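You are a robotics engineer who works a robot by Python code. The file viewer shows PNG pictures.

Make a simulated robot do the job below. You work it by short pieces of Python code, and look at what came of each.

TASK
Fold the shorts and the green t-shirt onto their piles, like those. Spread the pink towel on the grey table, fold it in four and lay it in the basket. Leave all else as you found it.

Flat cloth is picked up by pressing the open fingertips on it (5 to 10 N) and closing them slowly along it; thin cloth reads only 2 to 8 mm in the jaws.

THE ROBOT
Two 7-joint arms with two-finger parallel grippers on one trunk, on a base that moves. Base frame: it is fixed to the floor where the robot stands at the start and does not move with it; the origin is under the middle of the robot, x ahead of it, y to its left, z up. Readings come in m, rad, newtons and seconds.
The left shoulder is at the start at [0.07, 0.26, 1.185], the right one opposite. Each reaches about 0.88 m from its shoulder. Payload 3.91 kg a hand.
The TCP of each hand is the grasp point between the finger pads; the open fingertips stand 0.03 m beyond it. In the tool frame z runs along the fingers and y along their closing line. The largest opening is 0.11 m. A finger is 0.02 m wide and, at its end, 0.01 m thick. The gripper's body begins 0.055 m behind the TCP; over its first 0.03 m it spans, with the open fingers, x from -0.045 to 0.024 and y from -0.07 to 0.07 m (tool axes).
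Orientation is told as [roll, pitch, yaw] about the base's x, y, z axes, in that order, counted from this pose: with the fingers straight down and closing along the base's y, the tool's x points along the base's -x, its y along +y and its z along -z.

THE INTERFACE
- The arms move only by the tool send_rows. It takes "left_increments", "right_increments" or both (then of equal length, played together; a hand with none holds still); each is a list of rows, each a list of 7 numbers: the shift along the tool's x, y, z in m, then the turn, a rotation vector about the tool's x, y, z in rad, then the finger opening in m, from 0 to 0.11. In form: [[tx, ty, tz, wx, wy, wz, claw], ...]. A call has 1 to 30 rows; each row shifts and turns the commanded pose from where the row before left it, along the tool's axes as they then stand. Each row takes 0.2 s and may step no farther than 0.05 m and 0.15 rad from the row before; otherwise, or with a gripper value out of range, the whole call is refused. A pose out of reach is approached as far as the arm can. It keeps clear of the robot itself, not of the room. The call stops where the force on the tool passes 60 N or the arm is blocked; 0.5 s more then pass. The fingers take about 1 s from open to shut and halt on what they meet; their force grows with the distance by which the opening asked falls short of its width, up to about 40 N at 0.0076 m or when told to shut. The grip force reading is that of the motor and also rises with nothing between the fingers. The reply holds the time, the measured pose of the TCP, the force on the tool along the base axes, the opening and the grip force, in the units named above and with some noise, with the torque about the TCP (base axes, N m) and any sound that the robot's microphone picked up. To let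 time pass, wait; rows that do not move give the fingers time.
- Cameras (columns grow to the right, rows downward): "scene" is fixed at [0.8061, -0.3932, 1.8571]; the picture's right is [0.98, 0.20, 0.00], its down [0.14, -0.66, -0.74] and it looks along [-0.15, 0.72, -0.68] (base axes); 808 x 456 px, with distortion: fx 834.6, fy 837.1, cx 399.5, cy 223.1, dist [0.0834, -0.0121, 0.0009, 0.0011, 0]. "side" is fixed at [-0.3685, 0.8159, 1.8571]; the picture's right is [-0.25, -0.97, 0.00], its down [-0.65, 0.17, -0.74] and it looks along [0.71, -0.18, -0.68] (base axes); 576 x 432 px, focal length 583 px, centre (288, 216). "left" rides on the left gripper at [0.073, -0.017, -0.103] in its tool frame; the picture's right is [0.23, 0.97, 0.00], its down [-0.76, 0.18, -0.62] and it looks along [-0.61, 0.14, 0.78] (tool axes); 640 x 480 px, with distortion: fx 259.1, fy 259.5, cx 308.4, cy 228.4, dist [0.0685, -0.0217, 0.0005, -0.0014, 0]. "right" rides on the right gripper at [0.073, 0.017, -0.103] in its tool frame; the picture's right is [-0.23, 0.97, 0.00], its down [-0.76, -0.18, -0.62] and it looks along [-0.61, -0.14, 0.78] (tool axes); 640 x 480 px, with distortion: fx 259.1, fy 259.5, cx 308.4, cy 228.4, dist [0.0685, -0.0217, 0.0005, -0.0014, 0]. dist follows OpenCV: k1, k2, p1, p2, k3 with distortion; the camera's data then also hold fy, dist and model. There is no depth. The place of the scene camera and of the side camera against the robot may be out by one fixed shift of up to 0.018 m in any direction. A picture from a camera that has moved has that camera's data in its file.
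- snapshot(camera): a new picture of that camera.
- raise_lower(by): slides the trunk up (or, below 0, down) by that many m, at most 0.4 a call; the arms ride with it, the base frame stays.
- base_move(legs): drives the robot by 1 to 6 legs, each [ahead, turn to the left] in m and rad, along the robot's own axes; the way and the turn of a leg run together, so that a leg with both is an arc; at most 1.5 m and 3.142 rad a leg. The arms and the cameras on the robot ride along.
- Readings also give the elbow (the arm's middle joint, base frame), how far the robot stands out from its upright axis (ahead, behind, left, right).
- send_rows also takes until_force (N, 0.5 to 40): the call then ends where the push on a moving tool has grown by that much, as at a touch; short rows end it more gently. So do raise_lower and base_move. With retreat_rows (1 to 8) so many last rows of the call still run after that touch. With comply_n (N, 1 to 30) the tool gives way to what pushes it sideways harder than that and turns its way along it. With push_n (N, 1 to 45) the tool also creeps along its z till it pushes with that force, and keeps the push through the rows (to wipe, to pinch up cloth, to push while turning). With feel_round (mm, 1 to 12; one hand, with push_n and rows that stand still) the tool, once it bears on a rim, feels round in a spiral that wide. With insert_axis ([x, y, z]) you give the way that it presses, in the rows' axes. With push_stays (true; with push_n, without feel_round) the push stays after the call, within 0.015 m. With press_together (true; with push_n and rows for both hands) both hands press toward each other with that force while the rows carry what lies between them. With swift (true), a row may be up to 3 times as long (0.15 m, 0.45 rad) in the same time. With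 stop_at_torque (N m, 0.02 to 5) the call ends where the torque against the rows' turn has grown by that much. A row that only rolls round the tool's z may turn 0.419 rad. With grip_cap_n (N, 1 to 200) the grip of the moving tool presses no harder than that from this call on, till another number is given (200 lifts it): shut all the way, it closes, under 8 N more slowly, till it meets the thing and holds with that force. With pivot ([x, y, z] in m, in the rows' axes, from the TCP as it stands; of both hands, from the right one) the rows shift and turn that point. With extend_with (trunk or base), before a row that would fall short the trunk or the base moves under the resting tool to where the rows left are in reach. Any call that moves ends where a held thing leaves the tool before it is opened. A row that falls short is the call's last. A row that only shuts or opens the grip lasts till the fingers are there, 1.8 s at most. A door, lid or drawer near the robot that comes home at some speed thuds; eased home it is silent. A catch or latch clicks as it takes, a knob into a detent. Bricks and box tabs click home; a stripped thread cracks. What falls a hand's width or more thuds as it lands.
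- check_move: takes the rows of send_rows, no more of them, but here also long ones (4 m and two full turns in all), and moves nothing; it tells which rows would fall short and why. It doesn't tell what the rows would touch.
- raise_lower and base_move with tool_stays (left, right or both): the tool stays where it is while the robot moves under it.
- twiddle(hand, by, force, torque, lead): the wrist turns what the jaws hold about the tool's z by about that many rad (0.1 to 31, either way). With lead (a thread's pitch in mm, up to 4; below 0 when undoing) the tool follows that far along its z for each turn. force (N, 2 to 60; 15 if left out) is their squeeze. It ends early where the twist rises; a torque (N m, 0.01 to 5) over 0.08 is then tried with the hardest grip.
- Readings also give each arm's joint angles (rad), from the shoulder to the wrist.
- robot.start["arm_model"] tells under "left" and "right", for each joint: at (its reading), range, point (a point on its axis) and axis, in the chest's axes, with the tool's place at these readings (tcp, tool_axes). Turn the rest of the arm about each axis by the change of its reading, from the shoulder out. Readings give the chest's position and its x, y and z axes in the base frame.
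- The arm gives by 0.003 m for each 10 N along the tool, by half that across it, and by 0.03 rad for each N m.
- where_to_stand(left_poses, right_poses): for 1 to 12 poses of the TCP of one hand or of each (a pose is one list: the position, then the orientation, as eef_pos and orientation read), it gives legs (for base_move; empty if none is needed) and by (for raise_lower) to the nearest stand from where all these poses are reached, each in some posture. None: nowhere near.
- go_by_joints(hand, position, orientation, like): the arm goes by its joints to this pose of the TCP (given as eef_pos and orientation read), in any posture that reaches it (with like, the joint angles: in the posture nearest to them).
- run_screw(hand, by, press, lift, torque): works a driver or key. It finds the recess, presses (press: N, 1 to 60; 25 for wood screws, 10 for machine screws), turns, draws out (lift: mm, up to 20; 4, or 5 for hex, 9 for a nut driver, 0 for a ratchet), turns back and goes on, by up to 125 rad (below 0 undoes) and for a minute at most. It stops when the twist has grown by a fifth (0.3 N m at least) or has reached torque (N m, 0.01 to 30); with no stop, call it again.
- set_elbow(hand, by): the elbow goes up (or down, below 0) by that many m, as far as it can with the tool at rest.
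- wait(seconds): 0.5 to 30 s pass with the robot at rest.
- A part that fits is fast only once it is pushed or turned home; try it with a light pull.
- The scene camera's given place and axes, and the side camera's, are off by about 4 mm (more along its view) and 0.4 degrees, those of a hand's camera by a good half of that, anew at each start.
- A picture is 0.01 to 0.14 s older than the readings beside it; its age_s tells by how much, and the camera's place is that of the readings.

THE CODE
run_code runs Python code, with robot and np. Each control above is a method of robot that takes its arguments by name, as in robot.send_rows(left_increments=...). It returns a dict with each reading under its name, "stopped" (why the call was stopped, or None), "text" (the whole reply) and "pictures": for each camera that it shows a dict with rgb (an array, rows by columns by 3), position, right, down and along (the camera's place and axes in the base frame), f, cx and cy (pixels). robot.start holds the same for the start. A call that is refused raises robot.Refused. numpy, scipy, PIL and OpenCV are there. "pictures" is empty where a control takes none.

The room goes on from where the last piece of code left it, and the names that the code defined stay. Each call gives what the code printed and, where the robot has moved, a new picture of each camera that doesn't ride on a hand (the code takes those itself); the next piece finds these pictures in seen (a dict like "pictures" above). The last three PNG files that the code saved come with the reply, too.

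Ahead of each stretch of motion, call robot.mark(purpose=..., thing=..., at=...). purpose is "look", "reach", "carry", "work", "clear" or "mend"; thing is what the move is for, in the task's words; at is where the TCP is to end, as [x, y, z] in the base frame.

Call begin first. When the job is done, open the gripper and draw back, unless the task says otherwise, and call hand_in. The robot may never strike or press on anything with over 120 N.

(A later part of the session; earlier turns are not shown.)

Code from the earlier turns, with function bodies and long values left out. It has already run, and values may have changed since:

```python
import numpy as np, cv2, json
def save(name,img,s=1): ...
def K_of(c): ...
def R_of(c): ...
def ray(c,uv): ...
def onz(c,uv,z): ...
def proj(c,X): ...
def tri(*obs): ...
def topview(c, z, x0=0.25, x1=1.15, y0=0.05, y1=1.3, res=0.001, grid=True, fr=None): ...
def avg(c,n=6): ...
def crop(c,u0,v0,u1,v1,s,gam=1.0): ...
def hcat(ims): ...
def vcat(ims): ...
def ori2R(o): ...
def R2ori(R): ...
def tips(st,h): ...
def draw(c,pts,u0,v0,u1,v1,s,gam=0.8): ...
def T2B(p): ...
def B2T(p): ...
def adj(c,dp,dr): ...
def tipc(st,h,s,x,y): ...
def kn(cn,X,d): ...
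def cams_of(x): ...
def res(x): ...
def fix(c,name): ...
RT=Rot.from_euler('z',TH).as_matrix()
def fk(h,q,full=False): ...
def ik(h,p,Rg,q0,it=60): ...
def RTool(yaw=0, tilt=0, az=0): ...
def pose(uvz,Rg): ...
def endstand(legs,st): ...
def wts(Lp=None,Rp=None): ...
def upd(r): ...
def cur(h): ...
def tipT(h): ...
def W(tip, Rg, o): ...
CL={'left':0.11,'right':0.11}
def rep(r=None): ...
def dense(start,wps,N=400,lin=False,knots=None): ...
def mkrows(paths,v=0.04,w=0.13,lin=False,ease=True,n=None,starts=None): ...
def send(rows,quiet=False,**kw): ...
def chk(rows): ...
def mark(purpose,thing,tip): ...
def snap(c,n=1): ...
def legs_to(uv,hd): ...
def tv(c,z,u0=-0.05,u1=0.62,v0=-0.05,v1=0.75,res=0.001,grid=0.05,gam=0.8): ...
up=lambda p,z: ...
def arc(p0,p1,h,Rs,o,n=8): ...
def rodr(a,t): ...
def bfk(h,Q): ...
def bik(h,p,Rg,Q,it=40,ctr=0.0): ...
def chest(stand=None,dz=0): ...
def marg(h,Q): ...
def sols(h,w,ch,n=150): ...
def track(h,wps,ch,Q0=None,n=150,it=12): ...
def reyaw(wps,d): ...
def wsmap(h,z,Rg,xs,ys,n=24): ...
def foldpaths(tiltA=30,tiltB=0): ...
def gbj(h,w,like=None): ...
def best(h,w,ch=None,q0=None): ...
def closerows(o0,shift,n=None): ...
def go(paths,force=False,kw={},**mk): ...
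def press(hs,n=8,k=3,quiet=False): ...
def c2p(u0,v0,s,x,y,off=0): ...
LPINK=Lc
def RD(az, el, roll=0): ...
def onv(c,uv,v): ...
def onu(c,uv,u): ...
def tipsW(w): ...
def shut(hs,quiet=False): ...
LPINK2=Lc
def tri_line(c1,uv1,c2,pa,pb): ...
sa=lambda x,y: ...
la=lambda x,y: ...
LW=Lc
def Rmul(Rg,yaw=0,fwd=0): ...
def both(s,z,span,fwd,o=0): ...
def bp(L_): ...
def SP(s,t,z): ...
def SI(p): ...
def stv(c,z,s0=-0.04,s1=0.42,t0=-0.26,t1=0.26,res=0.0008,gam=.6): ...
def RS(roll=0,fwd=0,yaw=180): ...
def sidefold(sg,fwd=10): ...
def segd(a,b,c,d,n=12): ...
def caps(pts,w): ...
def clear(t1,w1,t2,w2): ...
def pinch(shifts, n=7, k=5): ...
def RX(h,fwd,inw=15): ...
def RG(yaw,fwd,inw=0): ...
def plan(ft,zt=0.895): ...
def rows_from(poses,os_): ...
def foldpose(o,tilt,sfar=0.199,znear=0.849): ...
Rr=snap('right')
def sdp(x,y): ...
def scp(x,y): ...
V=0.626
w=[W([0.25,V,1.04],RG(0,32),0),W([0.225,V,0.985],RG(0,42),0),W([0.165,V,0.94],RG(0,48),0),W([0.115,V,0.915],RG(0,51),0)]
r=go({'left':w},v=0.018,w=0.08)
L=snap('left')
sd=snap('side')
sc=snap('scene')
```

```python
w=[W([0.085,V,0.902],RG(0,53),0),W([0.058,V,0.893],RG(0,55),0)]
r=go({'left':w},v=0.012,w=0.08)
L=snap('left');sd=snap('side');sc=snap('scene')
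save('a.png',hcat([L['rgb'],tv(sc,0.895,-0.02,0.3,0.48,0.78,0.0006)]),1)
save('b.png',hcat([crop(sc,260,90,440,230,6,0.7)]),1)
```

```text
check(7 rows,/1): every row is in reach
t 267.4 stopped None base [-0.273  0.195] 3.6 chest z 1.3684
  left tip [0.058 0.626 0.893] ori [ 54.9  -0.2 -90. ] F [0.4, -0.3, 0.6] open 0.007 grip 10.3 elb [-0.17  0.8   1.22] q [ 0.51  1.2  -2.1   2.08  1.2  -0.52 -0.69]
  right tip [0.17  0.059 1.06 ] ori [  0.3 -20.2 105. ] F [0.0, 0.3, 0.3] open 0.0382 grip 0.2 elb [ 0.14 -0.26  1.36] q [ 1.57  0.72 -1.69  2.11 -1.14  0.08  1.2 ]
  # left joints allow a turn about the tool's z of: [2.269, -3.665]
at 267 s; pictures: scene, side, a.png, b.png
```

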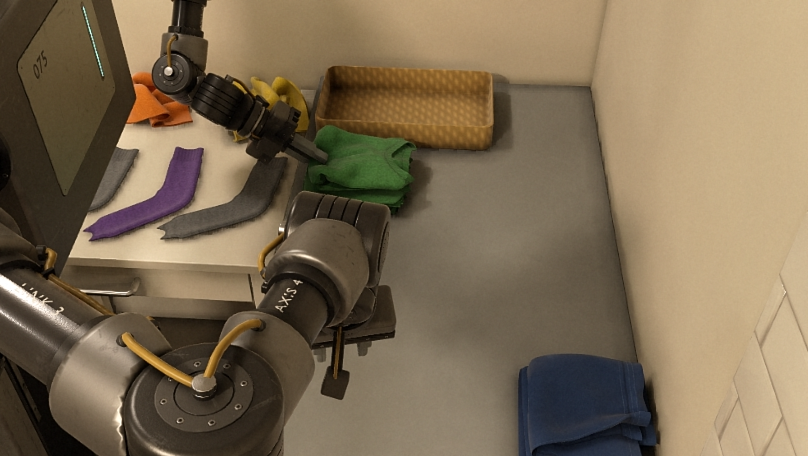

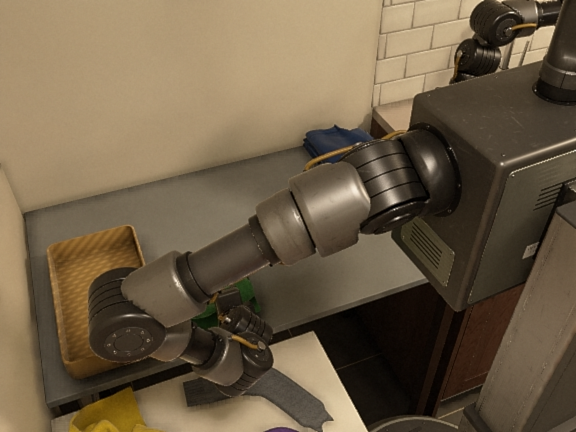

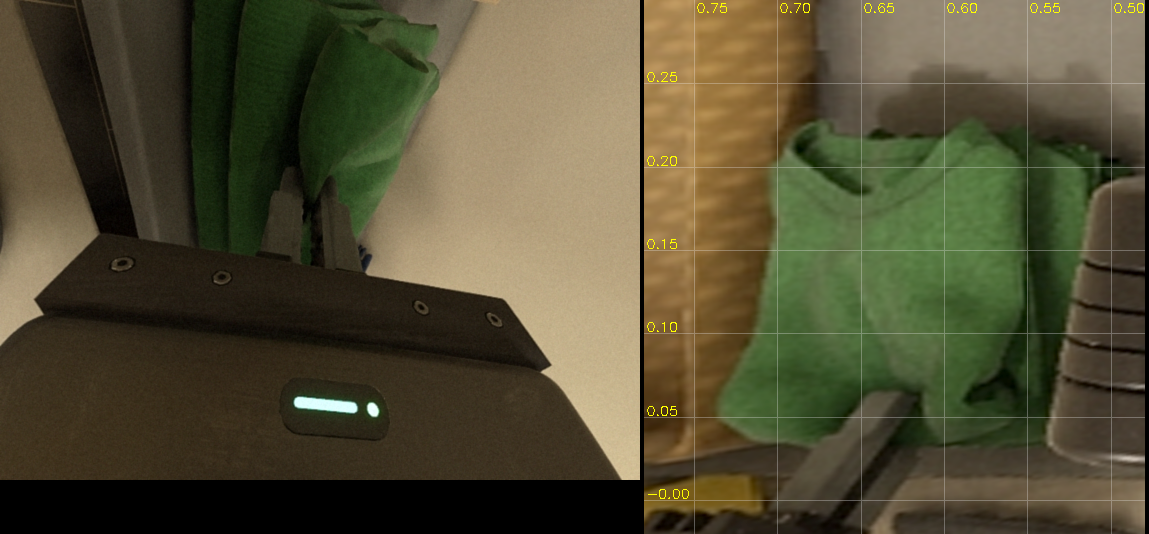

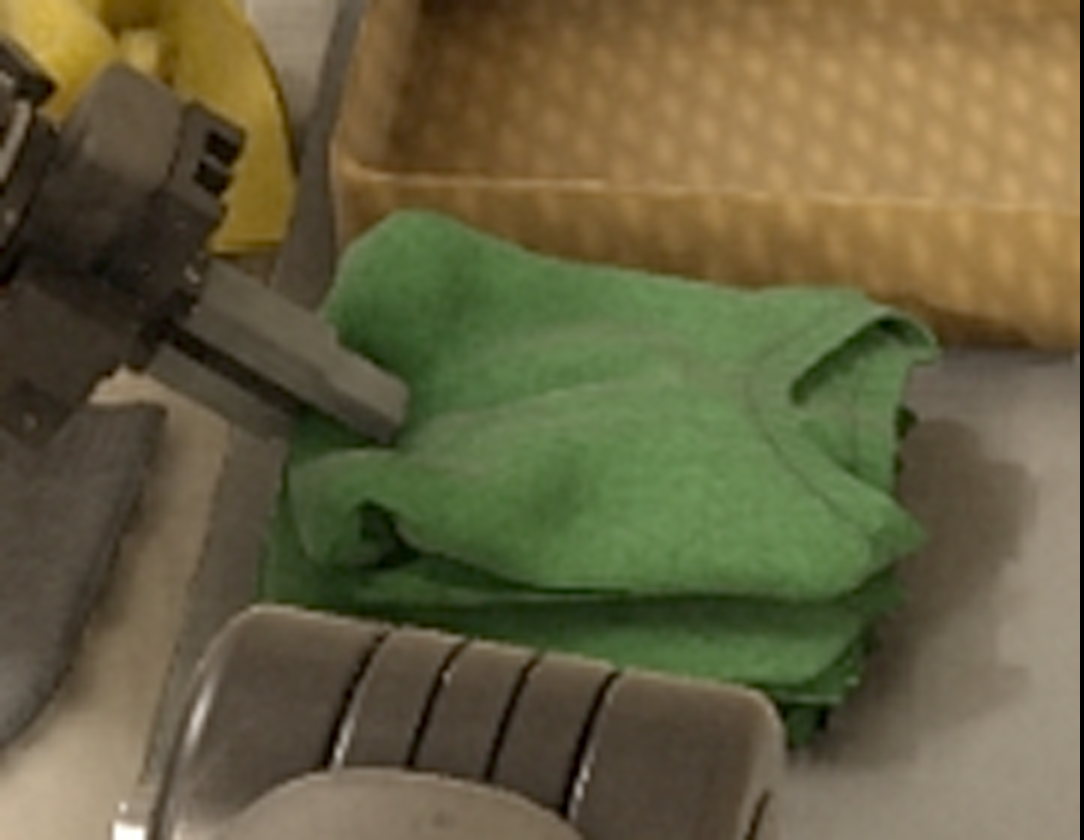

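```python
mark('clear','green t-shirt',[0.0,V,0.97])
CL['left']=0.006
w=[W([0.061,V,0.900],RG(0,55),0.026),W([0.035,V,0.902],RG(0,55),0.028),W([0.008,V,0.908],RG(0,53),0.028),W([0.0,V,0.945],RG(0,45),0.028),W([0.03,V,0.99],RG(0,35),0.028)]
r=go({'left':w},v=0.015,w=0.1)
L=snap('left');sd=snap('side');sc=snap('scene')
save('a.png',hcat([L['rgb'],tv(sc,0.895,-0.02,0.3,0.48,0.78,0.0006)]),1)
save('b.png',hcat([crop(sc,260,90,440,230,6,0.7)]),1)
```

```text
check(13 rows,/1): every row is in reach
t 270.5 stopped None base [-0.273  0.195] 3.6 chest z 1.3686
  left tip [0.03  0.627 0.99 ] ori [ 35.    0.1 -89.9] F [-0.4, -0.5, 0.2] open 0.0273 grip 0.1 elb [-0.23  0.84  1.35] q [ 0.67  1.6  -1.68  2.49  0.07 -0.85 -0.11]
  right tip [0.17 0.06 1.06] ori [  0.3 -20.2 105. ] F [-0.2, -0.2, 0.3] open 0.0382 grip 0.1 elb [ 0.14 -0.26  1.36] q [ 1.57  0.72 -1.69  2.11 -1.14  0.08  1.2 ]
  # left joints allow a turn about the tool's z of: [2.793, -3.142]
at 271 s; pictures: scene, side, a.png, b.png
```

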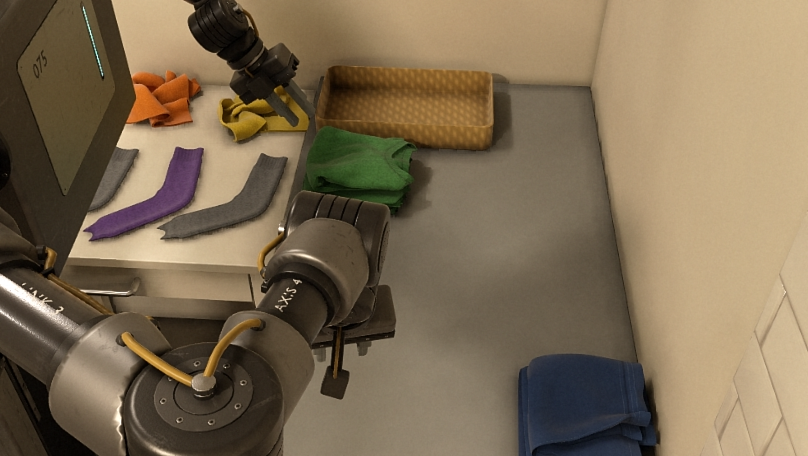

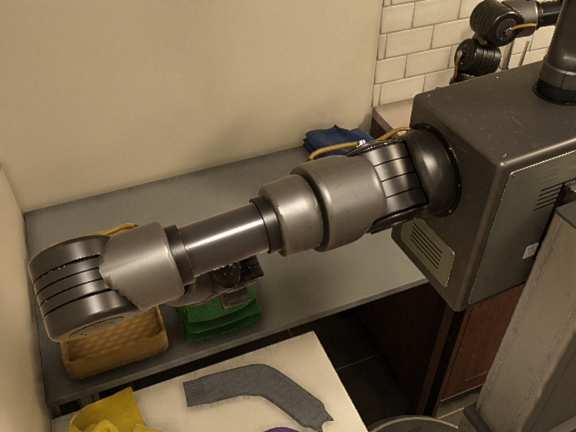

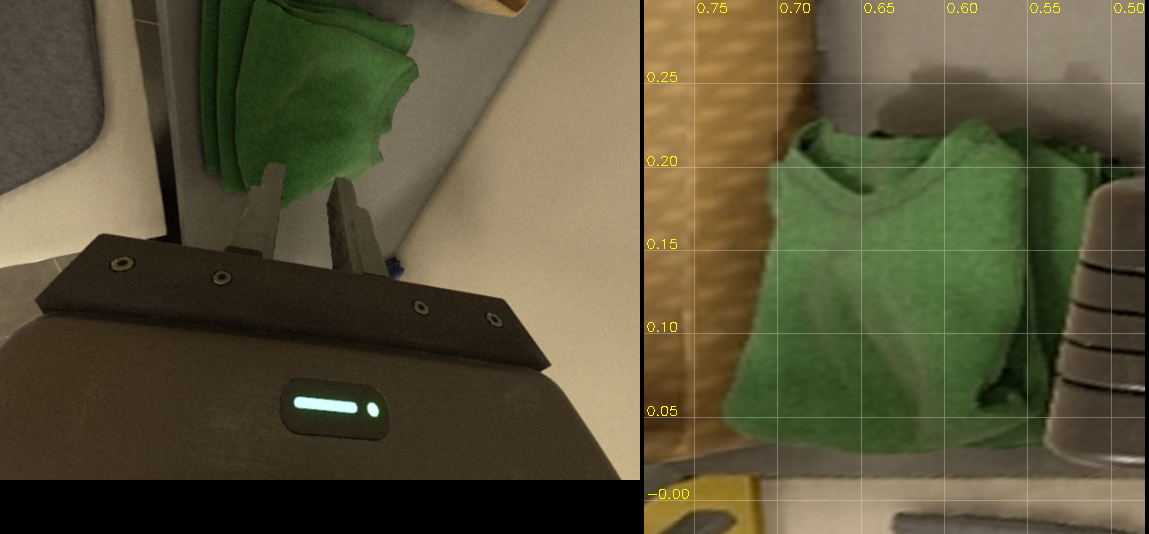

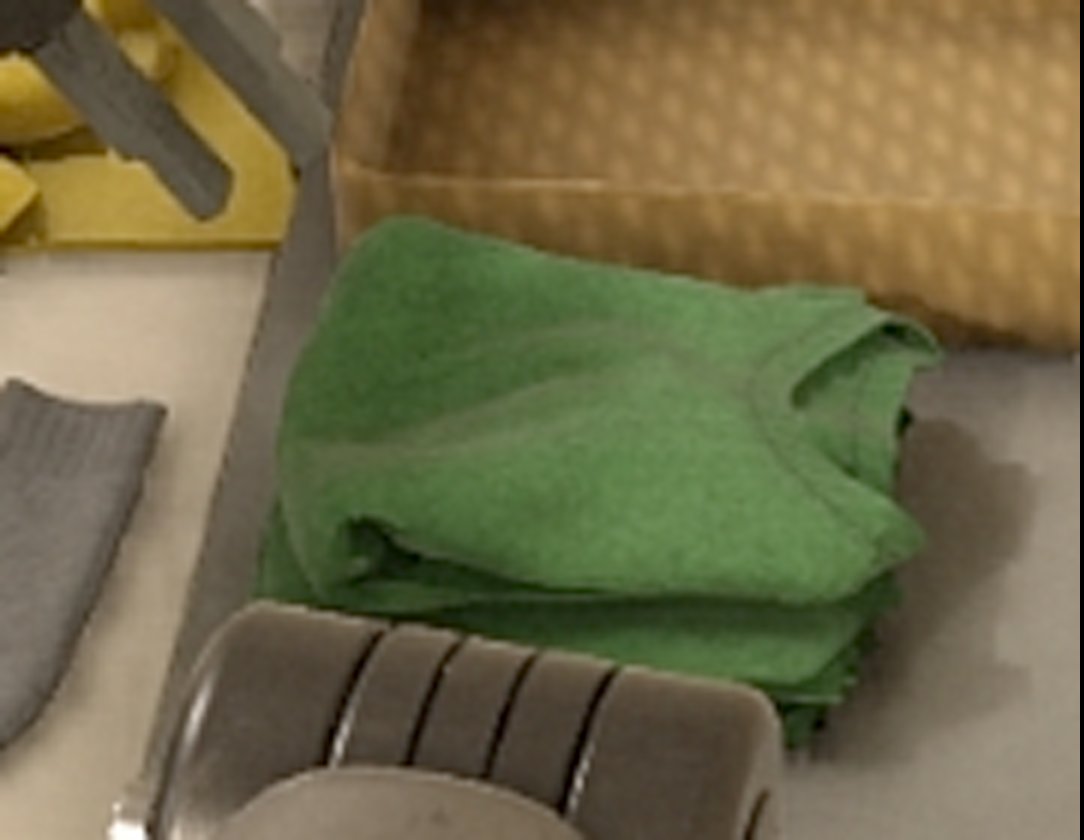

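```python
LG,SCG,SDG=L,sc,sd
save('a.png',hcat([crop(L,190,0,440,220,4,0.6),crop(sd,160,280,280,350,8,0.6)]),1)
# stereo check by height sweep, left cam vs scene
ims=[]
for z in (0.895,0.91,0.925):
    a=tv(L,z,0.0,0.26,0.5,0.76,0.0006,gam=.6);b=tv(sc,z,0.0,0.26,0.5,0.76,0.0006,gam=.6)
    ims.append(vcat([a,b]))
save('b.png',hcat(ims))
```

```text
at 271 s; pictures: a.png, b.png
```

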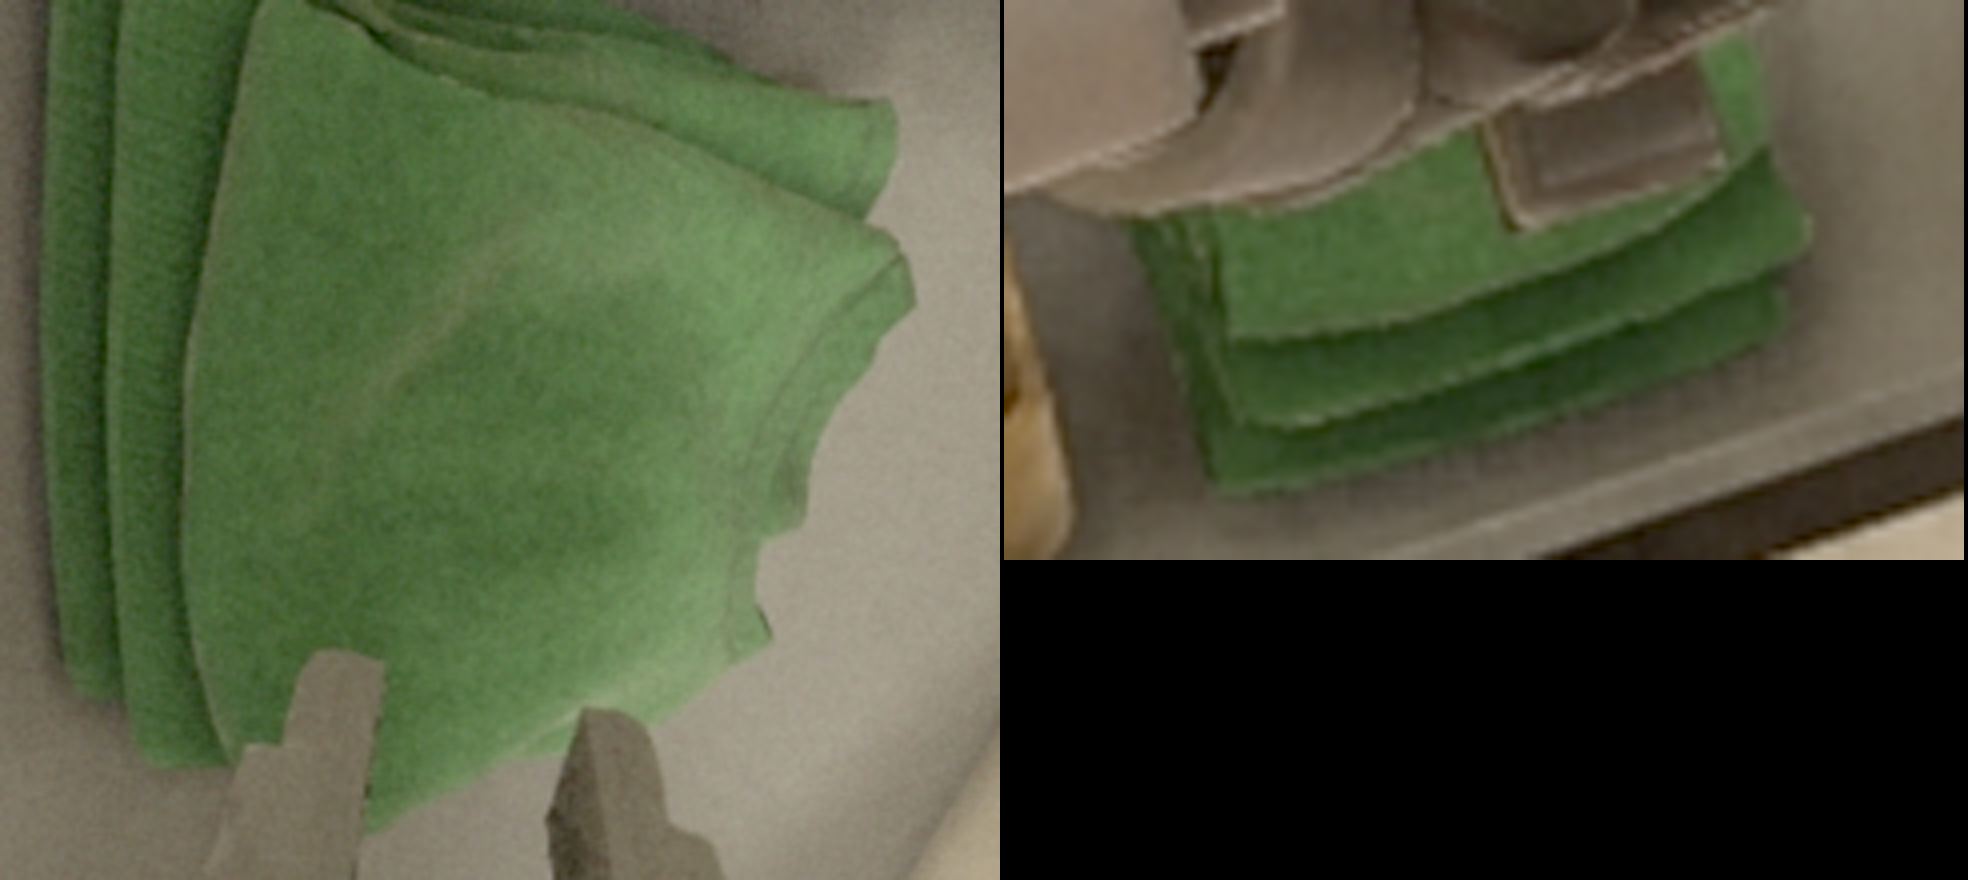

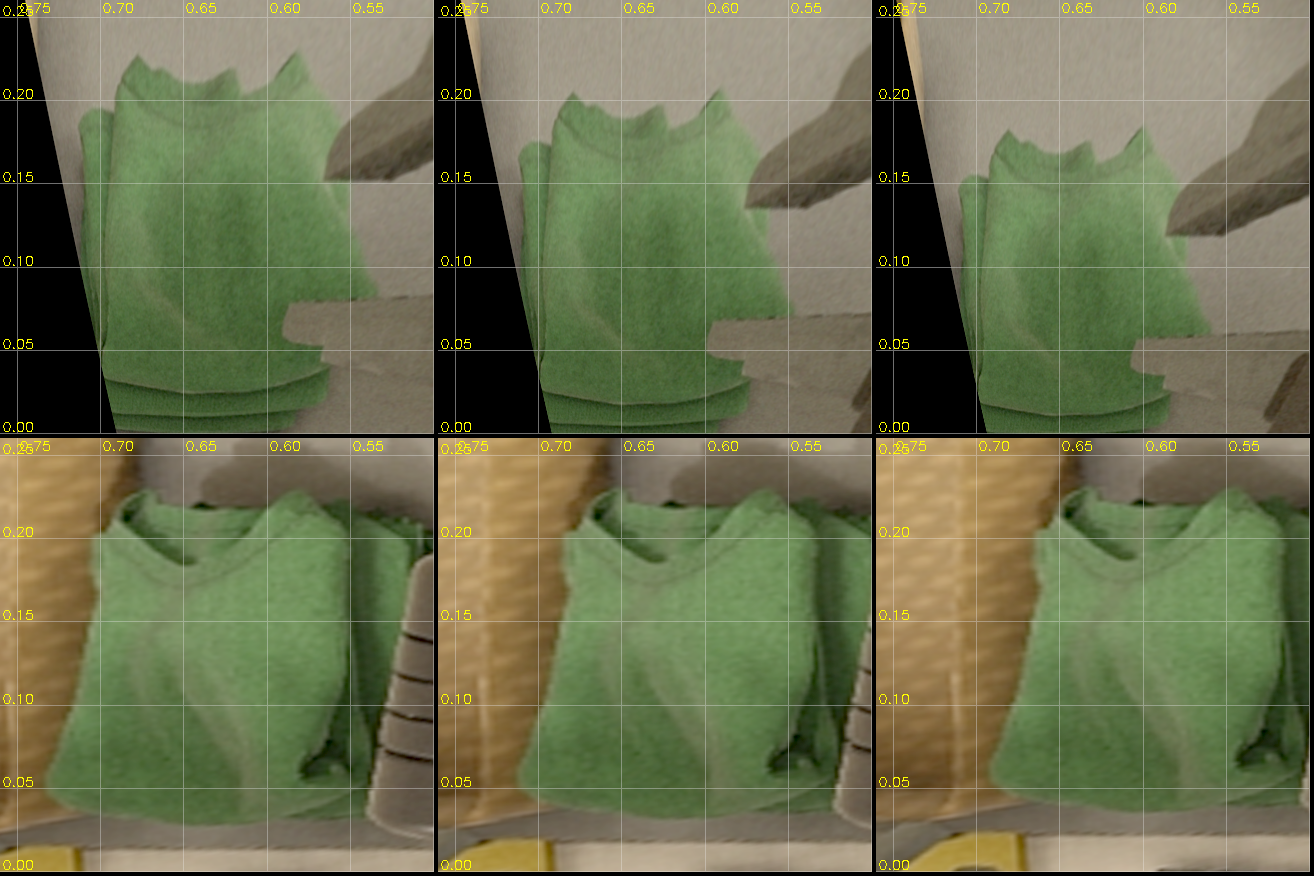

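```python
save('a.png',hcat([LPINK['rgb'],LPINK2['rgb']]),1.5)
save('b.png',LW['rgb'],2)
Rr=snap('right')
save('c.png',hcat([crop(Rr,500,180,640,300,7,0.8)]),1)
for c in (LPINK,LPINK2,LW): print(B2T(c['position']),RT.T@np.array(c['along']))
```

```text
[0.21  0.425 1.516] [ 0.293 -0.654 -0.697]
[0.224 0.533 1.192] [-0.067 -0.792 -0.606]
[0.286 0.42  1.399] [-0.143  0.3   -0.943]
at 271 s; pictures: a.png, b.png, c.png
```

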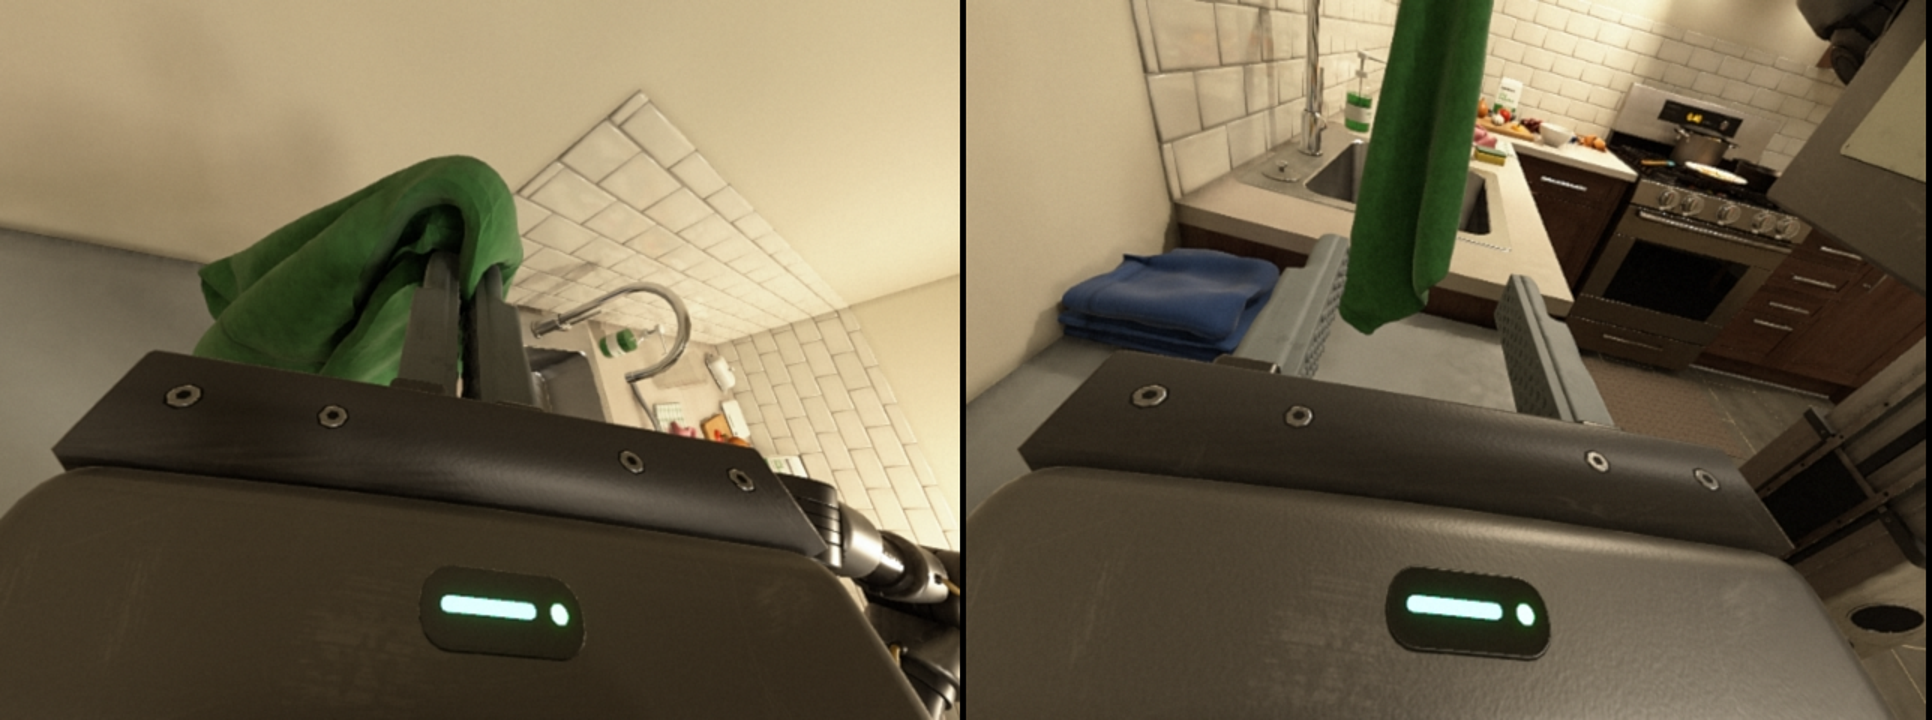

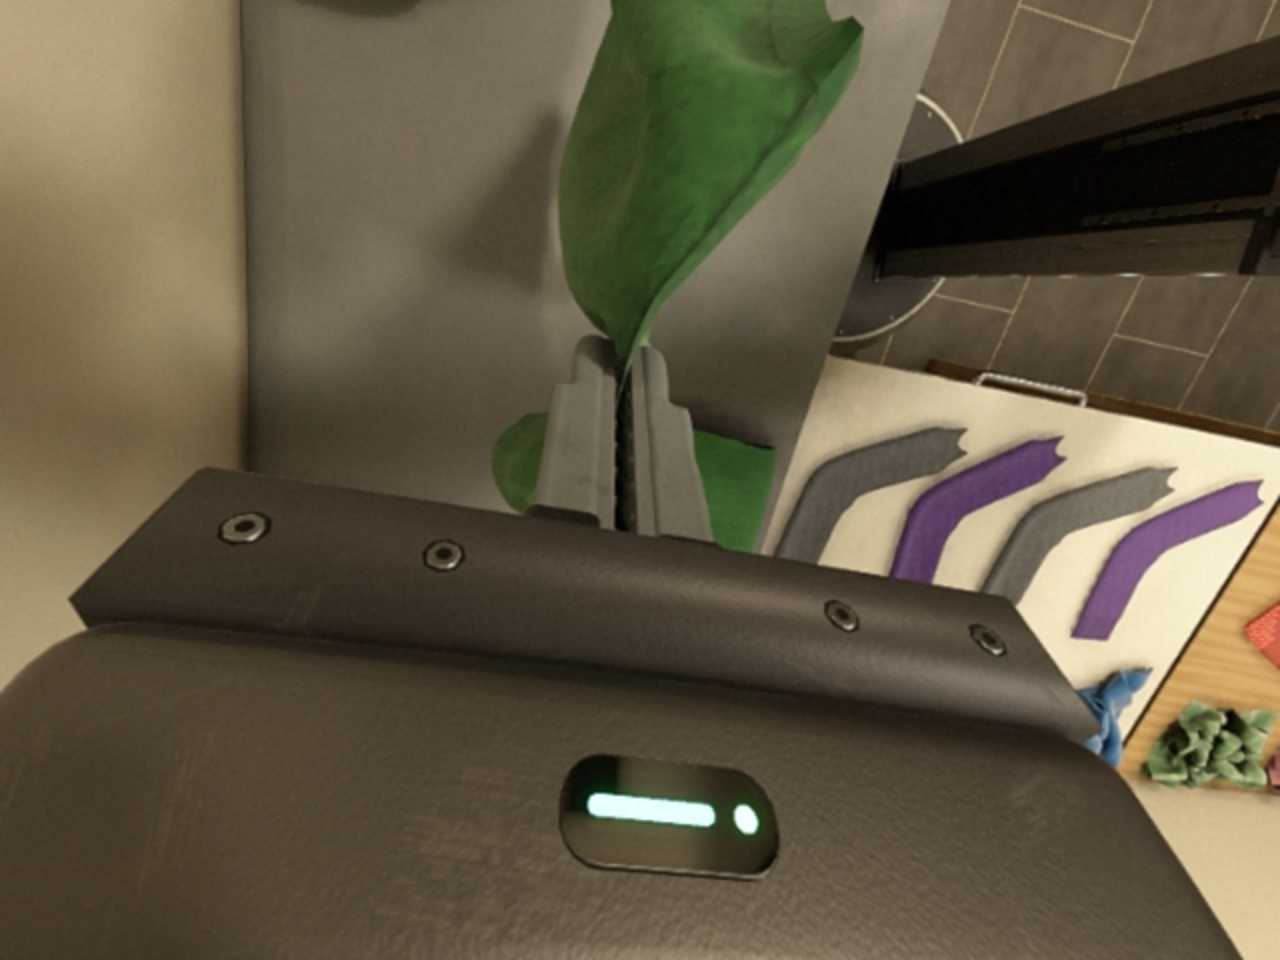

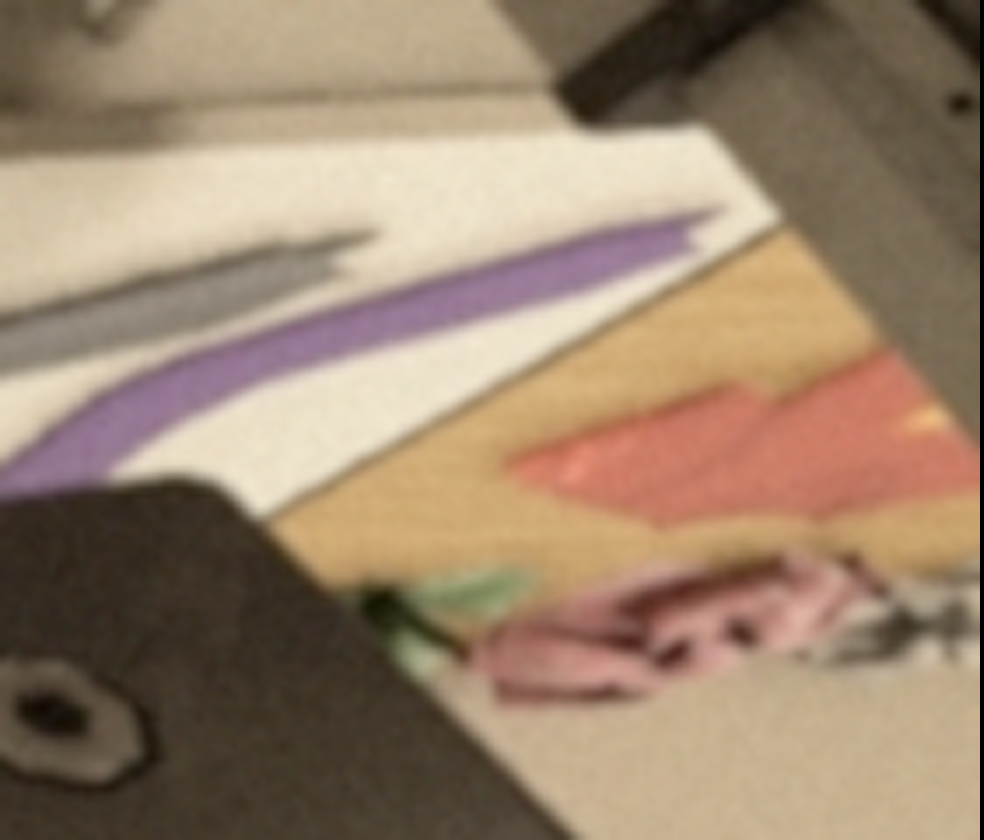

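```python
save('a.png',hcat([crop(LPINK,420,245,510,310,10,1.0),crop(LPINK2,325,45,445,125,8,1.0)]),1)
save('b.png',hcat([crop(LW,530,290,640,410,8,1.0),tv(LW,0.80,-1.3,-0.3,0.3,1.2,0.001,0.1)]),1)
save('c.png',tv(Rr,0.80,-1.5,-0.3,0.3,1.4,0.0012,0.1),1)
print(B2T(onz(Rr,(594,270),0.82)),B2T(onz(LW,(638,385),0.82)))
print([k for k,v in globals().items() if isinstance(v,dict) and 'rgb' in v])
```

```text
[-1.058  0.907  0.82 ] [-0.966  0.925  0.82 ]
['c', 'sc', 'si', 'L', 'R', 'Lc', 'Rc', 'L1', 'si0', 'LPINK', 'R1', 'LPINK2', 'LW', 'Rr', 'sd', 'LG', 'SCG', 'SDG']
at 271 s; pictures: a.png, b.png, c.png
```

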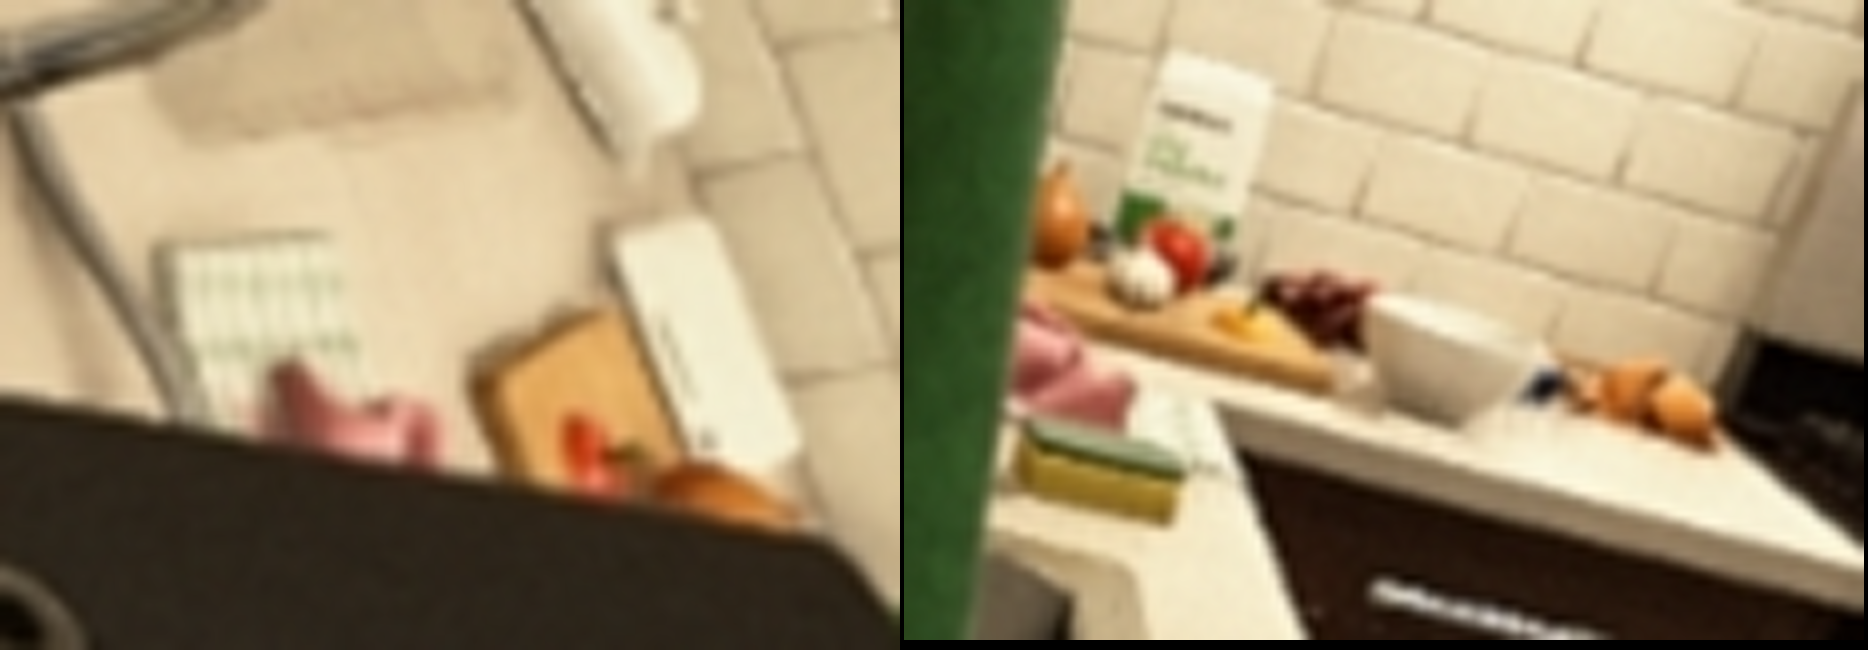

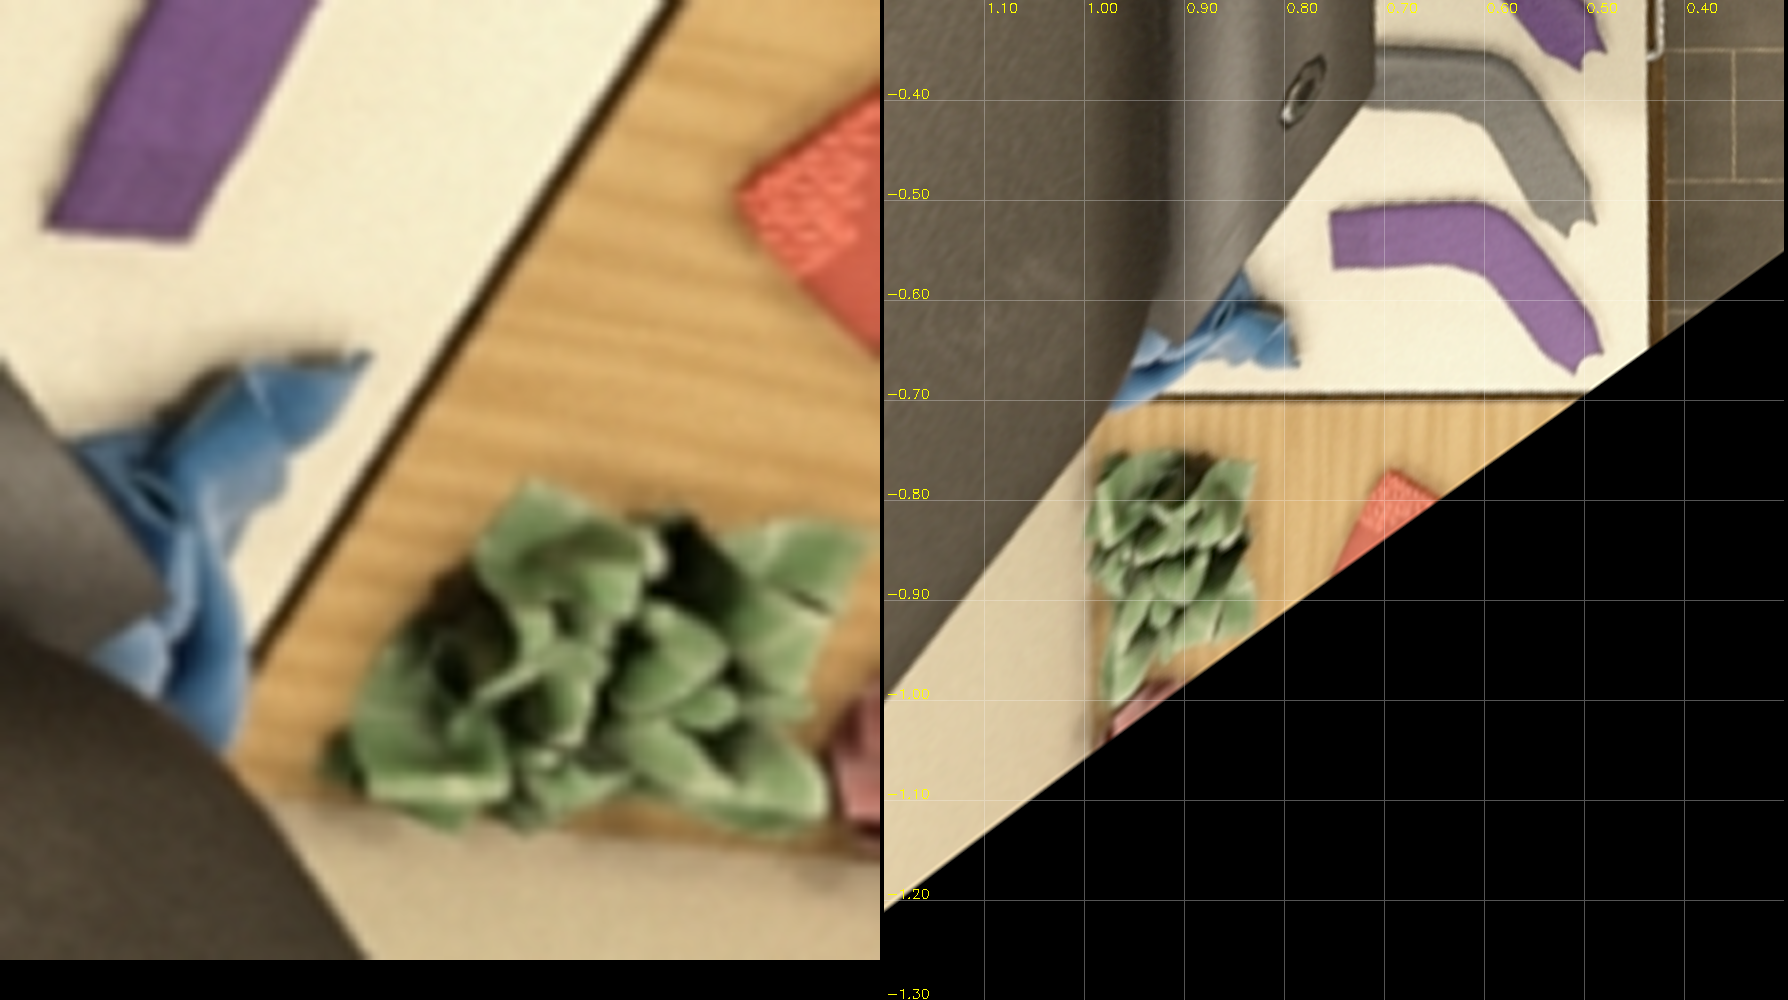

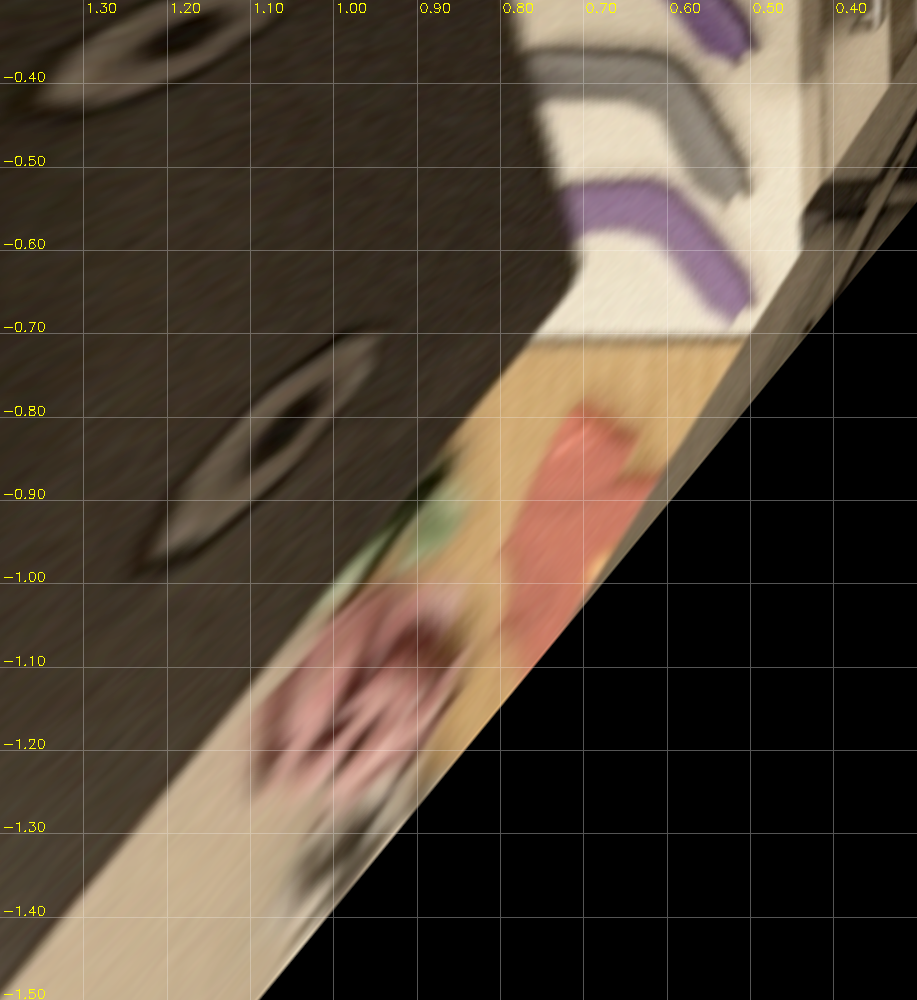

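```python
mark('work','green t-shirt',[0.062,V,0.893])
P={'left':[W([0.065,V,0.975],RTool(190,10,0),0.09),W([0.062,V,0.935],RTool(180,5,0),0.10),W([0.062,V,0.895],RTool(180,5,0),0.10)],
   'right':[W([0.10,-0.03,1.10],RTool(130,22,125),0.04),W([0.07,-0.07,1.11],RTool(148,25,148),0.04),W([0.06,-0.08,1.11],RTool(152,26,152),0.04)]}
r=go(P,v=0.025)
L=snap('left');Rr=snap('right');sc=snap('scene')
save('a.png',hcat([L['rgb'],Rr['rgb']]),1.5)
```

```text
check(17 rows,/1): every row is in reach
t 274.4 stopped None base [-0.273  0.195] 3.6 chest z 1.3677
  left tip [0.062 0.624 0.895] ori [  0.2   5.1 179.9] F [0.0, -0.6, 1.9] open 0.1002 grip 0.0 elb [-0.1   0.81  1.27] q [ 0.94  1.18 -1.49  2.08 -1.15 -0.5  -0.86]
  right tip [ 0.06  -0.079  1.11 ] ori [ -0.1 -25.8 151.9] F [0.5, -0.2, -0.2] open 0.0382 grip 0.1 elb [ 0.06 -0.35  1.43] q [ 1.89  1.   -1.95  2.32 -1.24  0.48  0.3 ]
  # left joints allow a turn about the tool's z of: [2.094, -3.84]
  # right joints allow a turn about the tool's z of: [2.618, -3.316]
at 274 s; pictures: scene, side, a.png
```

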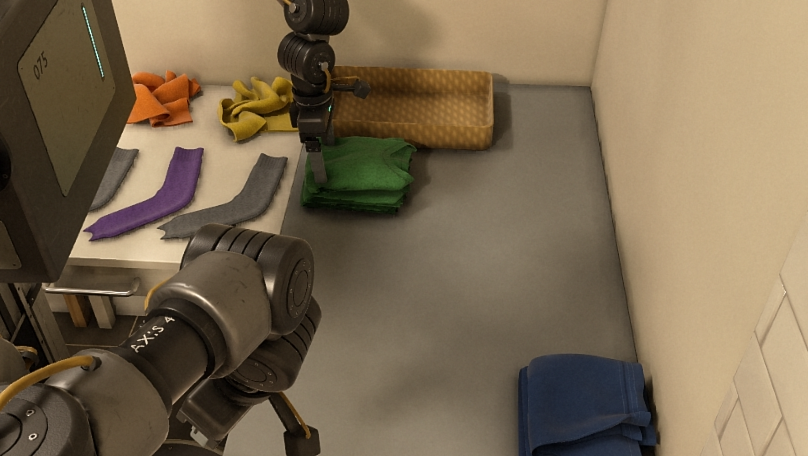

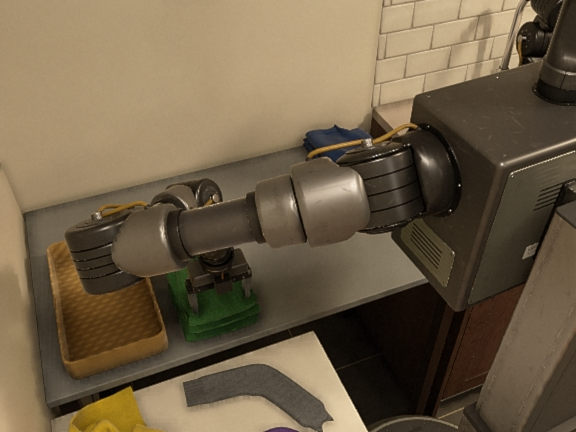

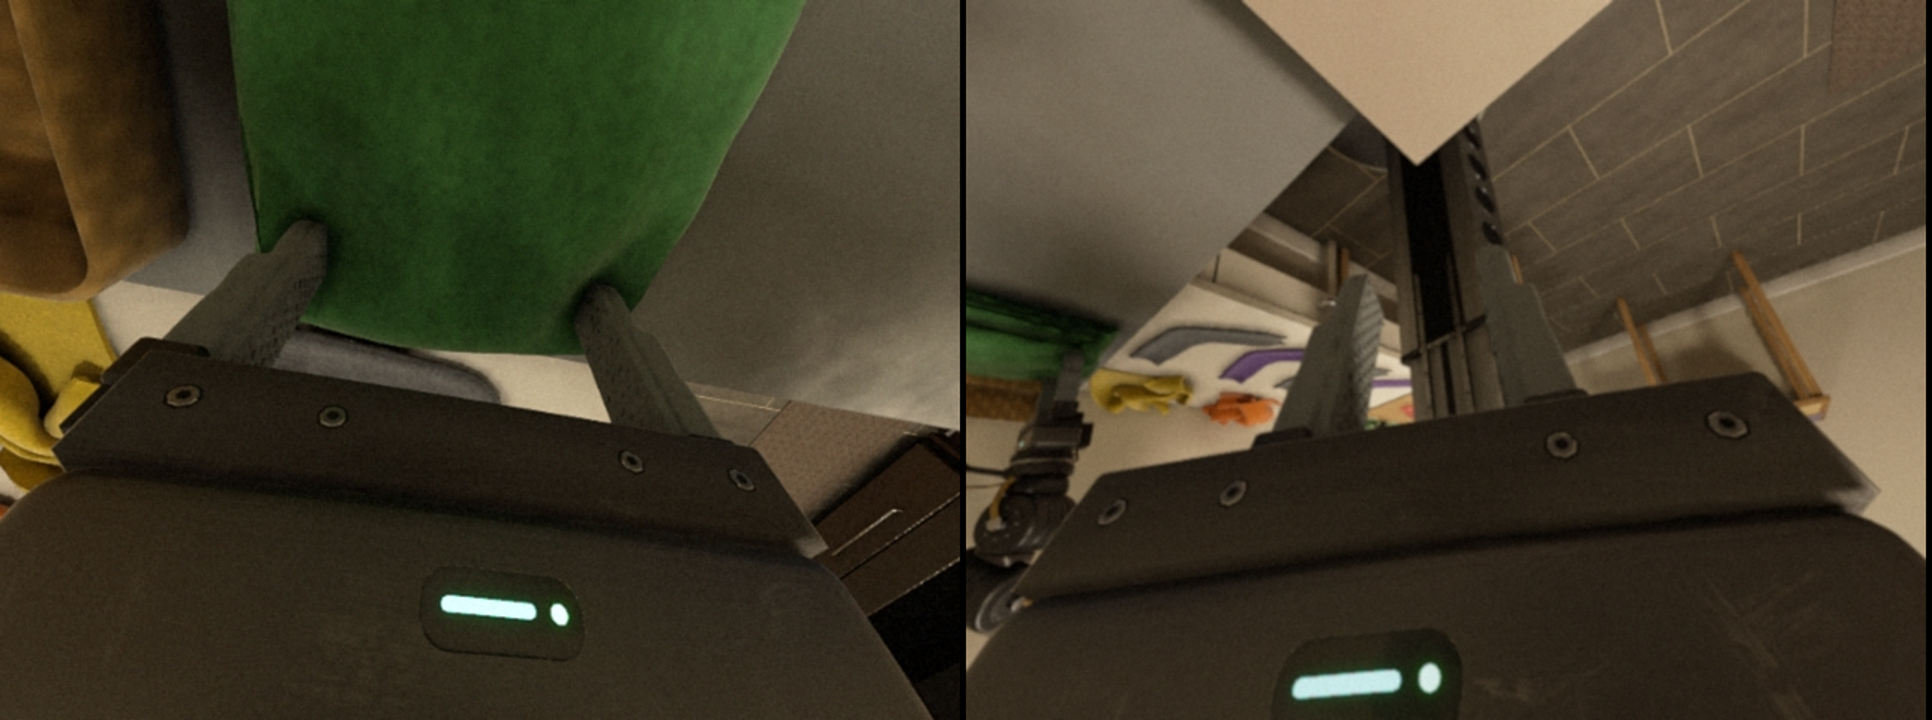

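```python
RB=Rr
mark('clear','green t-shirt',[0.13,0.58,1.08])
r=go({'left':[W([0.064,V,0.95],RTool(180,3,0),0.10),W([0.13,0.58,1.08],RTool(180,15,180),0.06)]},v=0.035)
L=snap('left');sc=snap('scene')
save('a.png',hcat([tv(RB,0.0,-2.2,0.2,-0.9,1.2,0.0025,0.2),L['rgb']]),1)
save('b.png',hcat([crop(sc,260,90,440,230,6,0.7)]),1)
```

```text
check(8 rows,/1): every row is in reach
t 276.5 stopped None base [-0.273  0.195] 3.6 chest z 1.3681
  left tip [0.13 0.58 1.08] ori [   0.  -15. -180.] F [-0.5, -0.5, 0.2] open 0.0601 grip 0.0 elb [0.04 0.73 1.43] q [ 1.86  0.82 -2.04  1.93 -1.41  0.32 -0.59]
  right tip [ 0.06  -0.08   1.109] ori [ -0.1 -25.8 151.8] F [0.2, -0.6, 0.2] open 0.0382 grip 0.0 elb [ 0.06 -0.35  1.43] q [ 1.89  1.   -1.95  2.32 -1.24  0.48  0.31]
  # left joints allow a turn about the tool's z of: [2.443, -3.491]
at 277 s; pictures: scene, side, a.png, b.png
```

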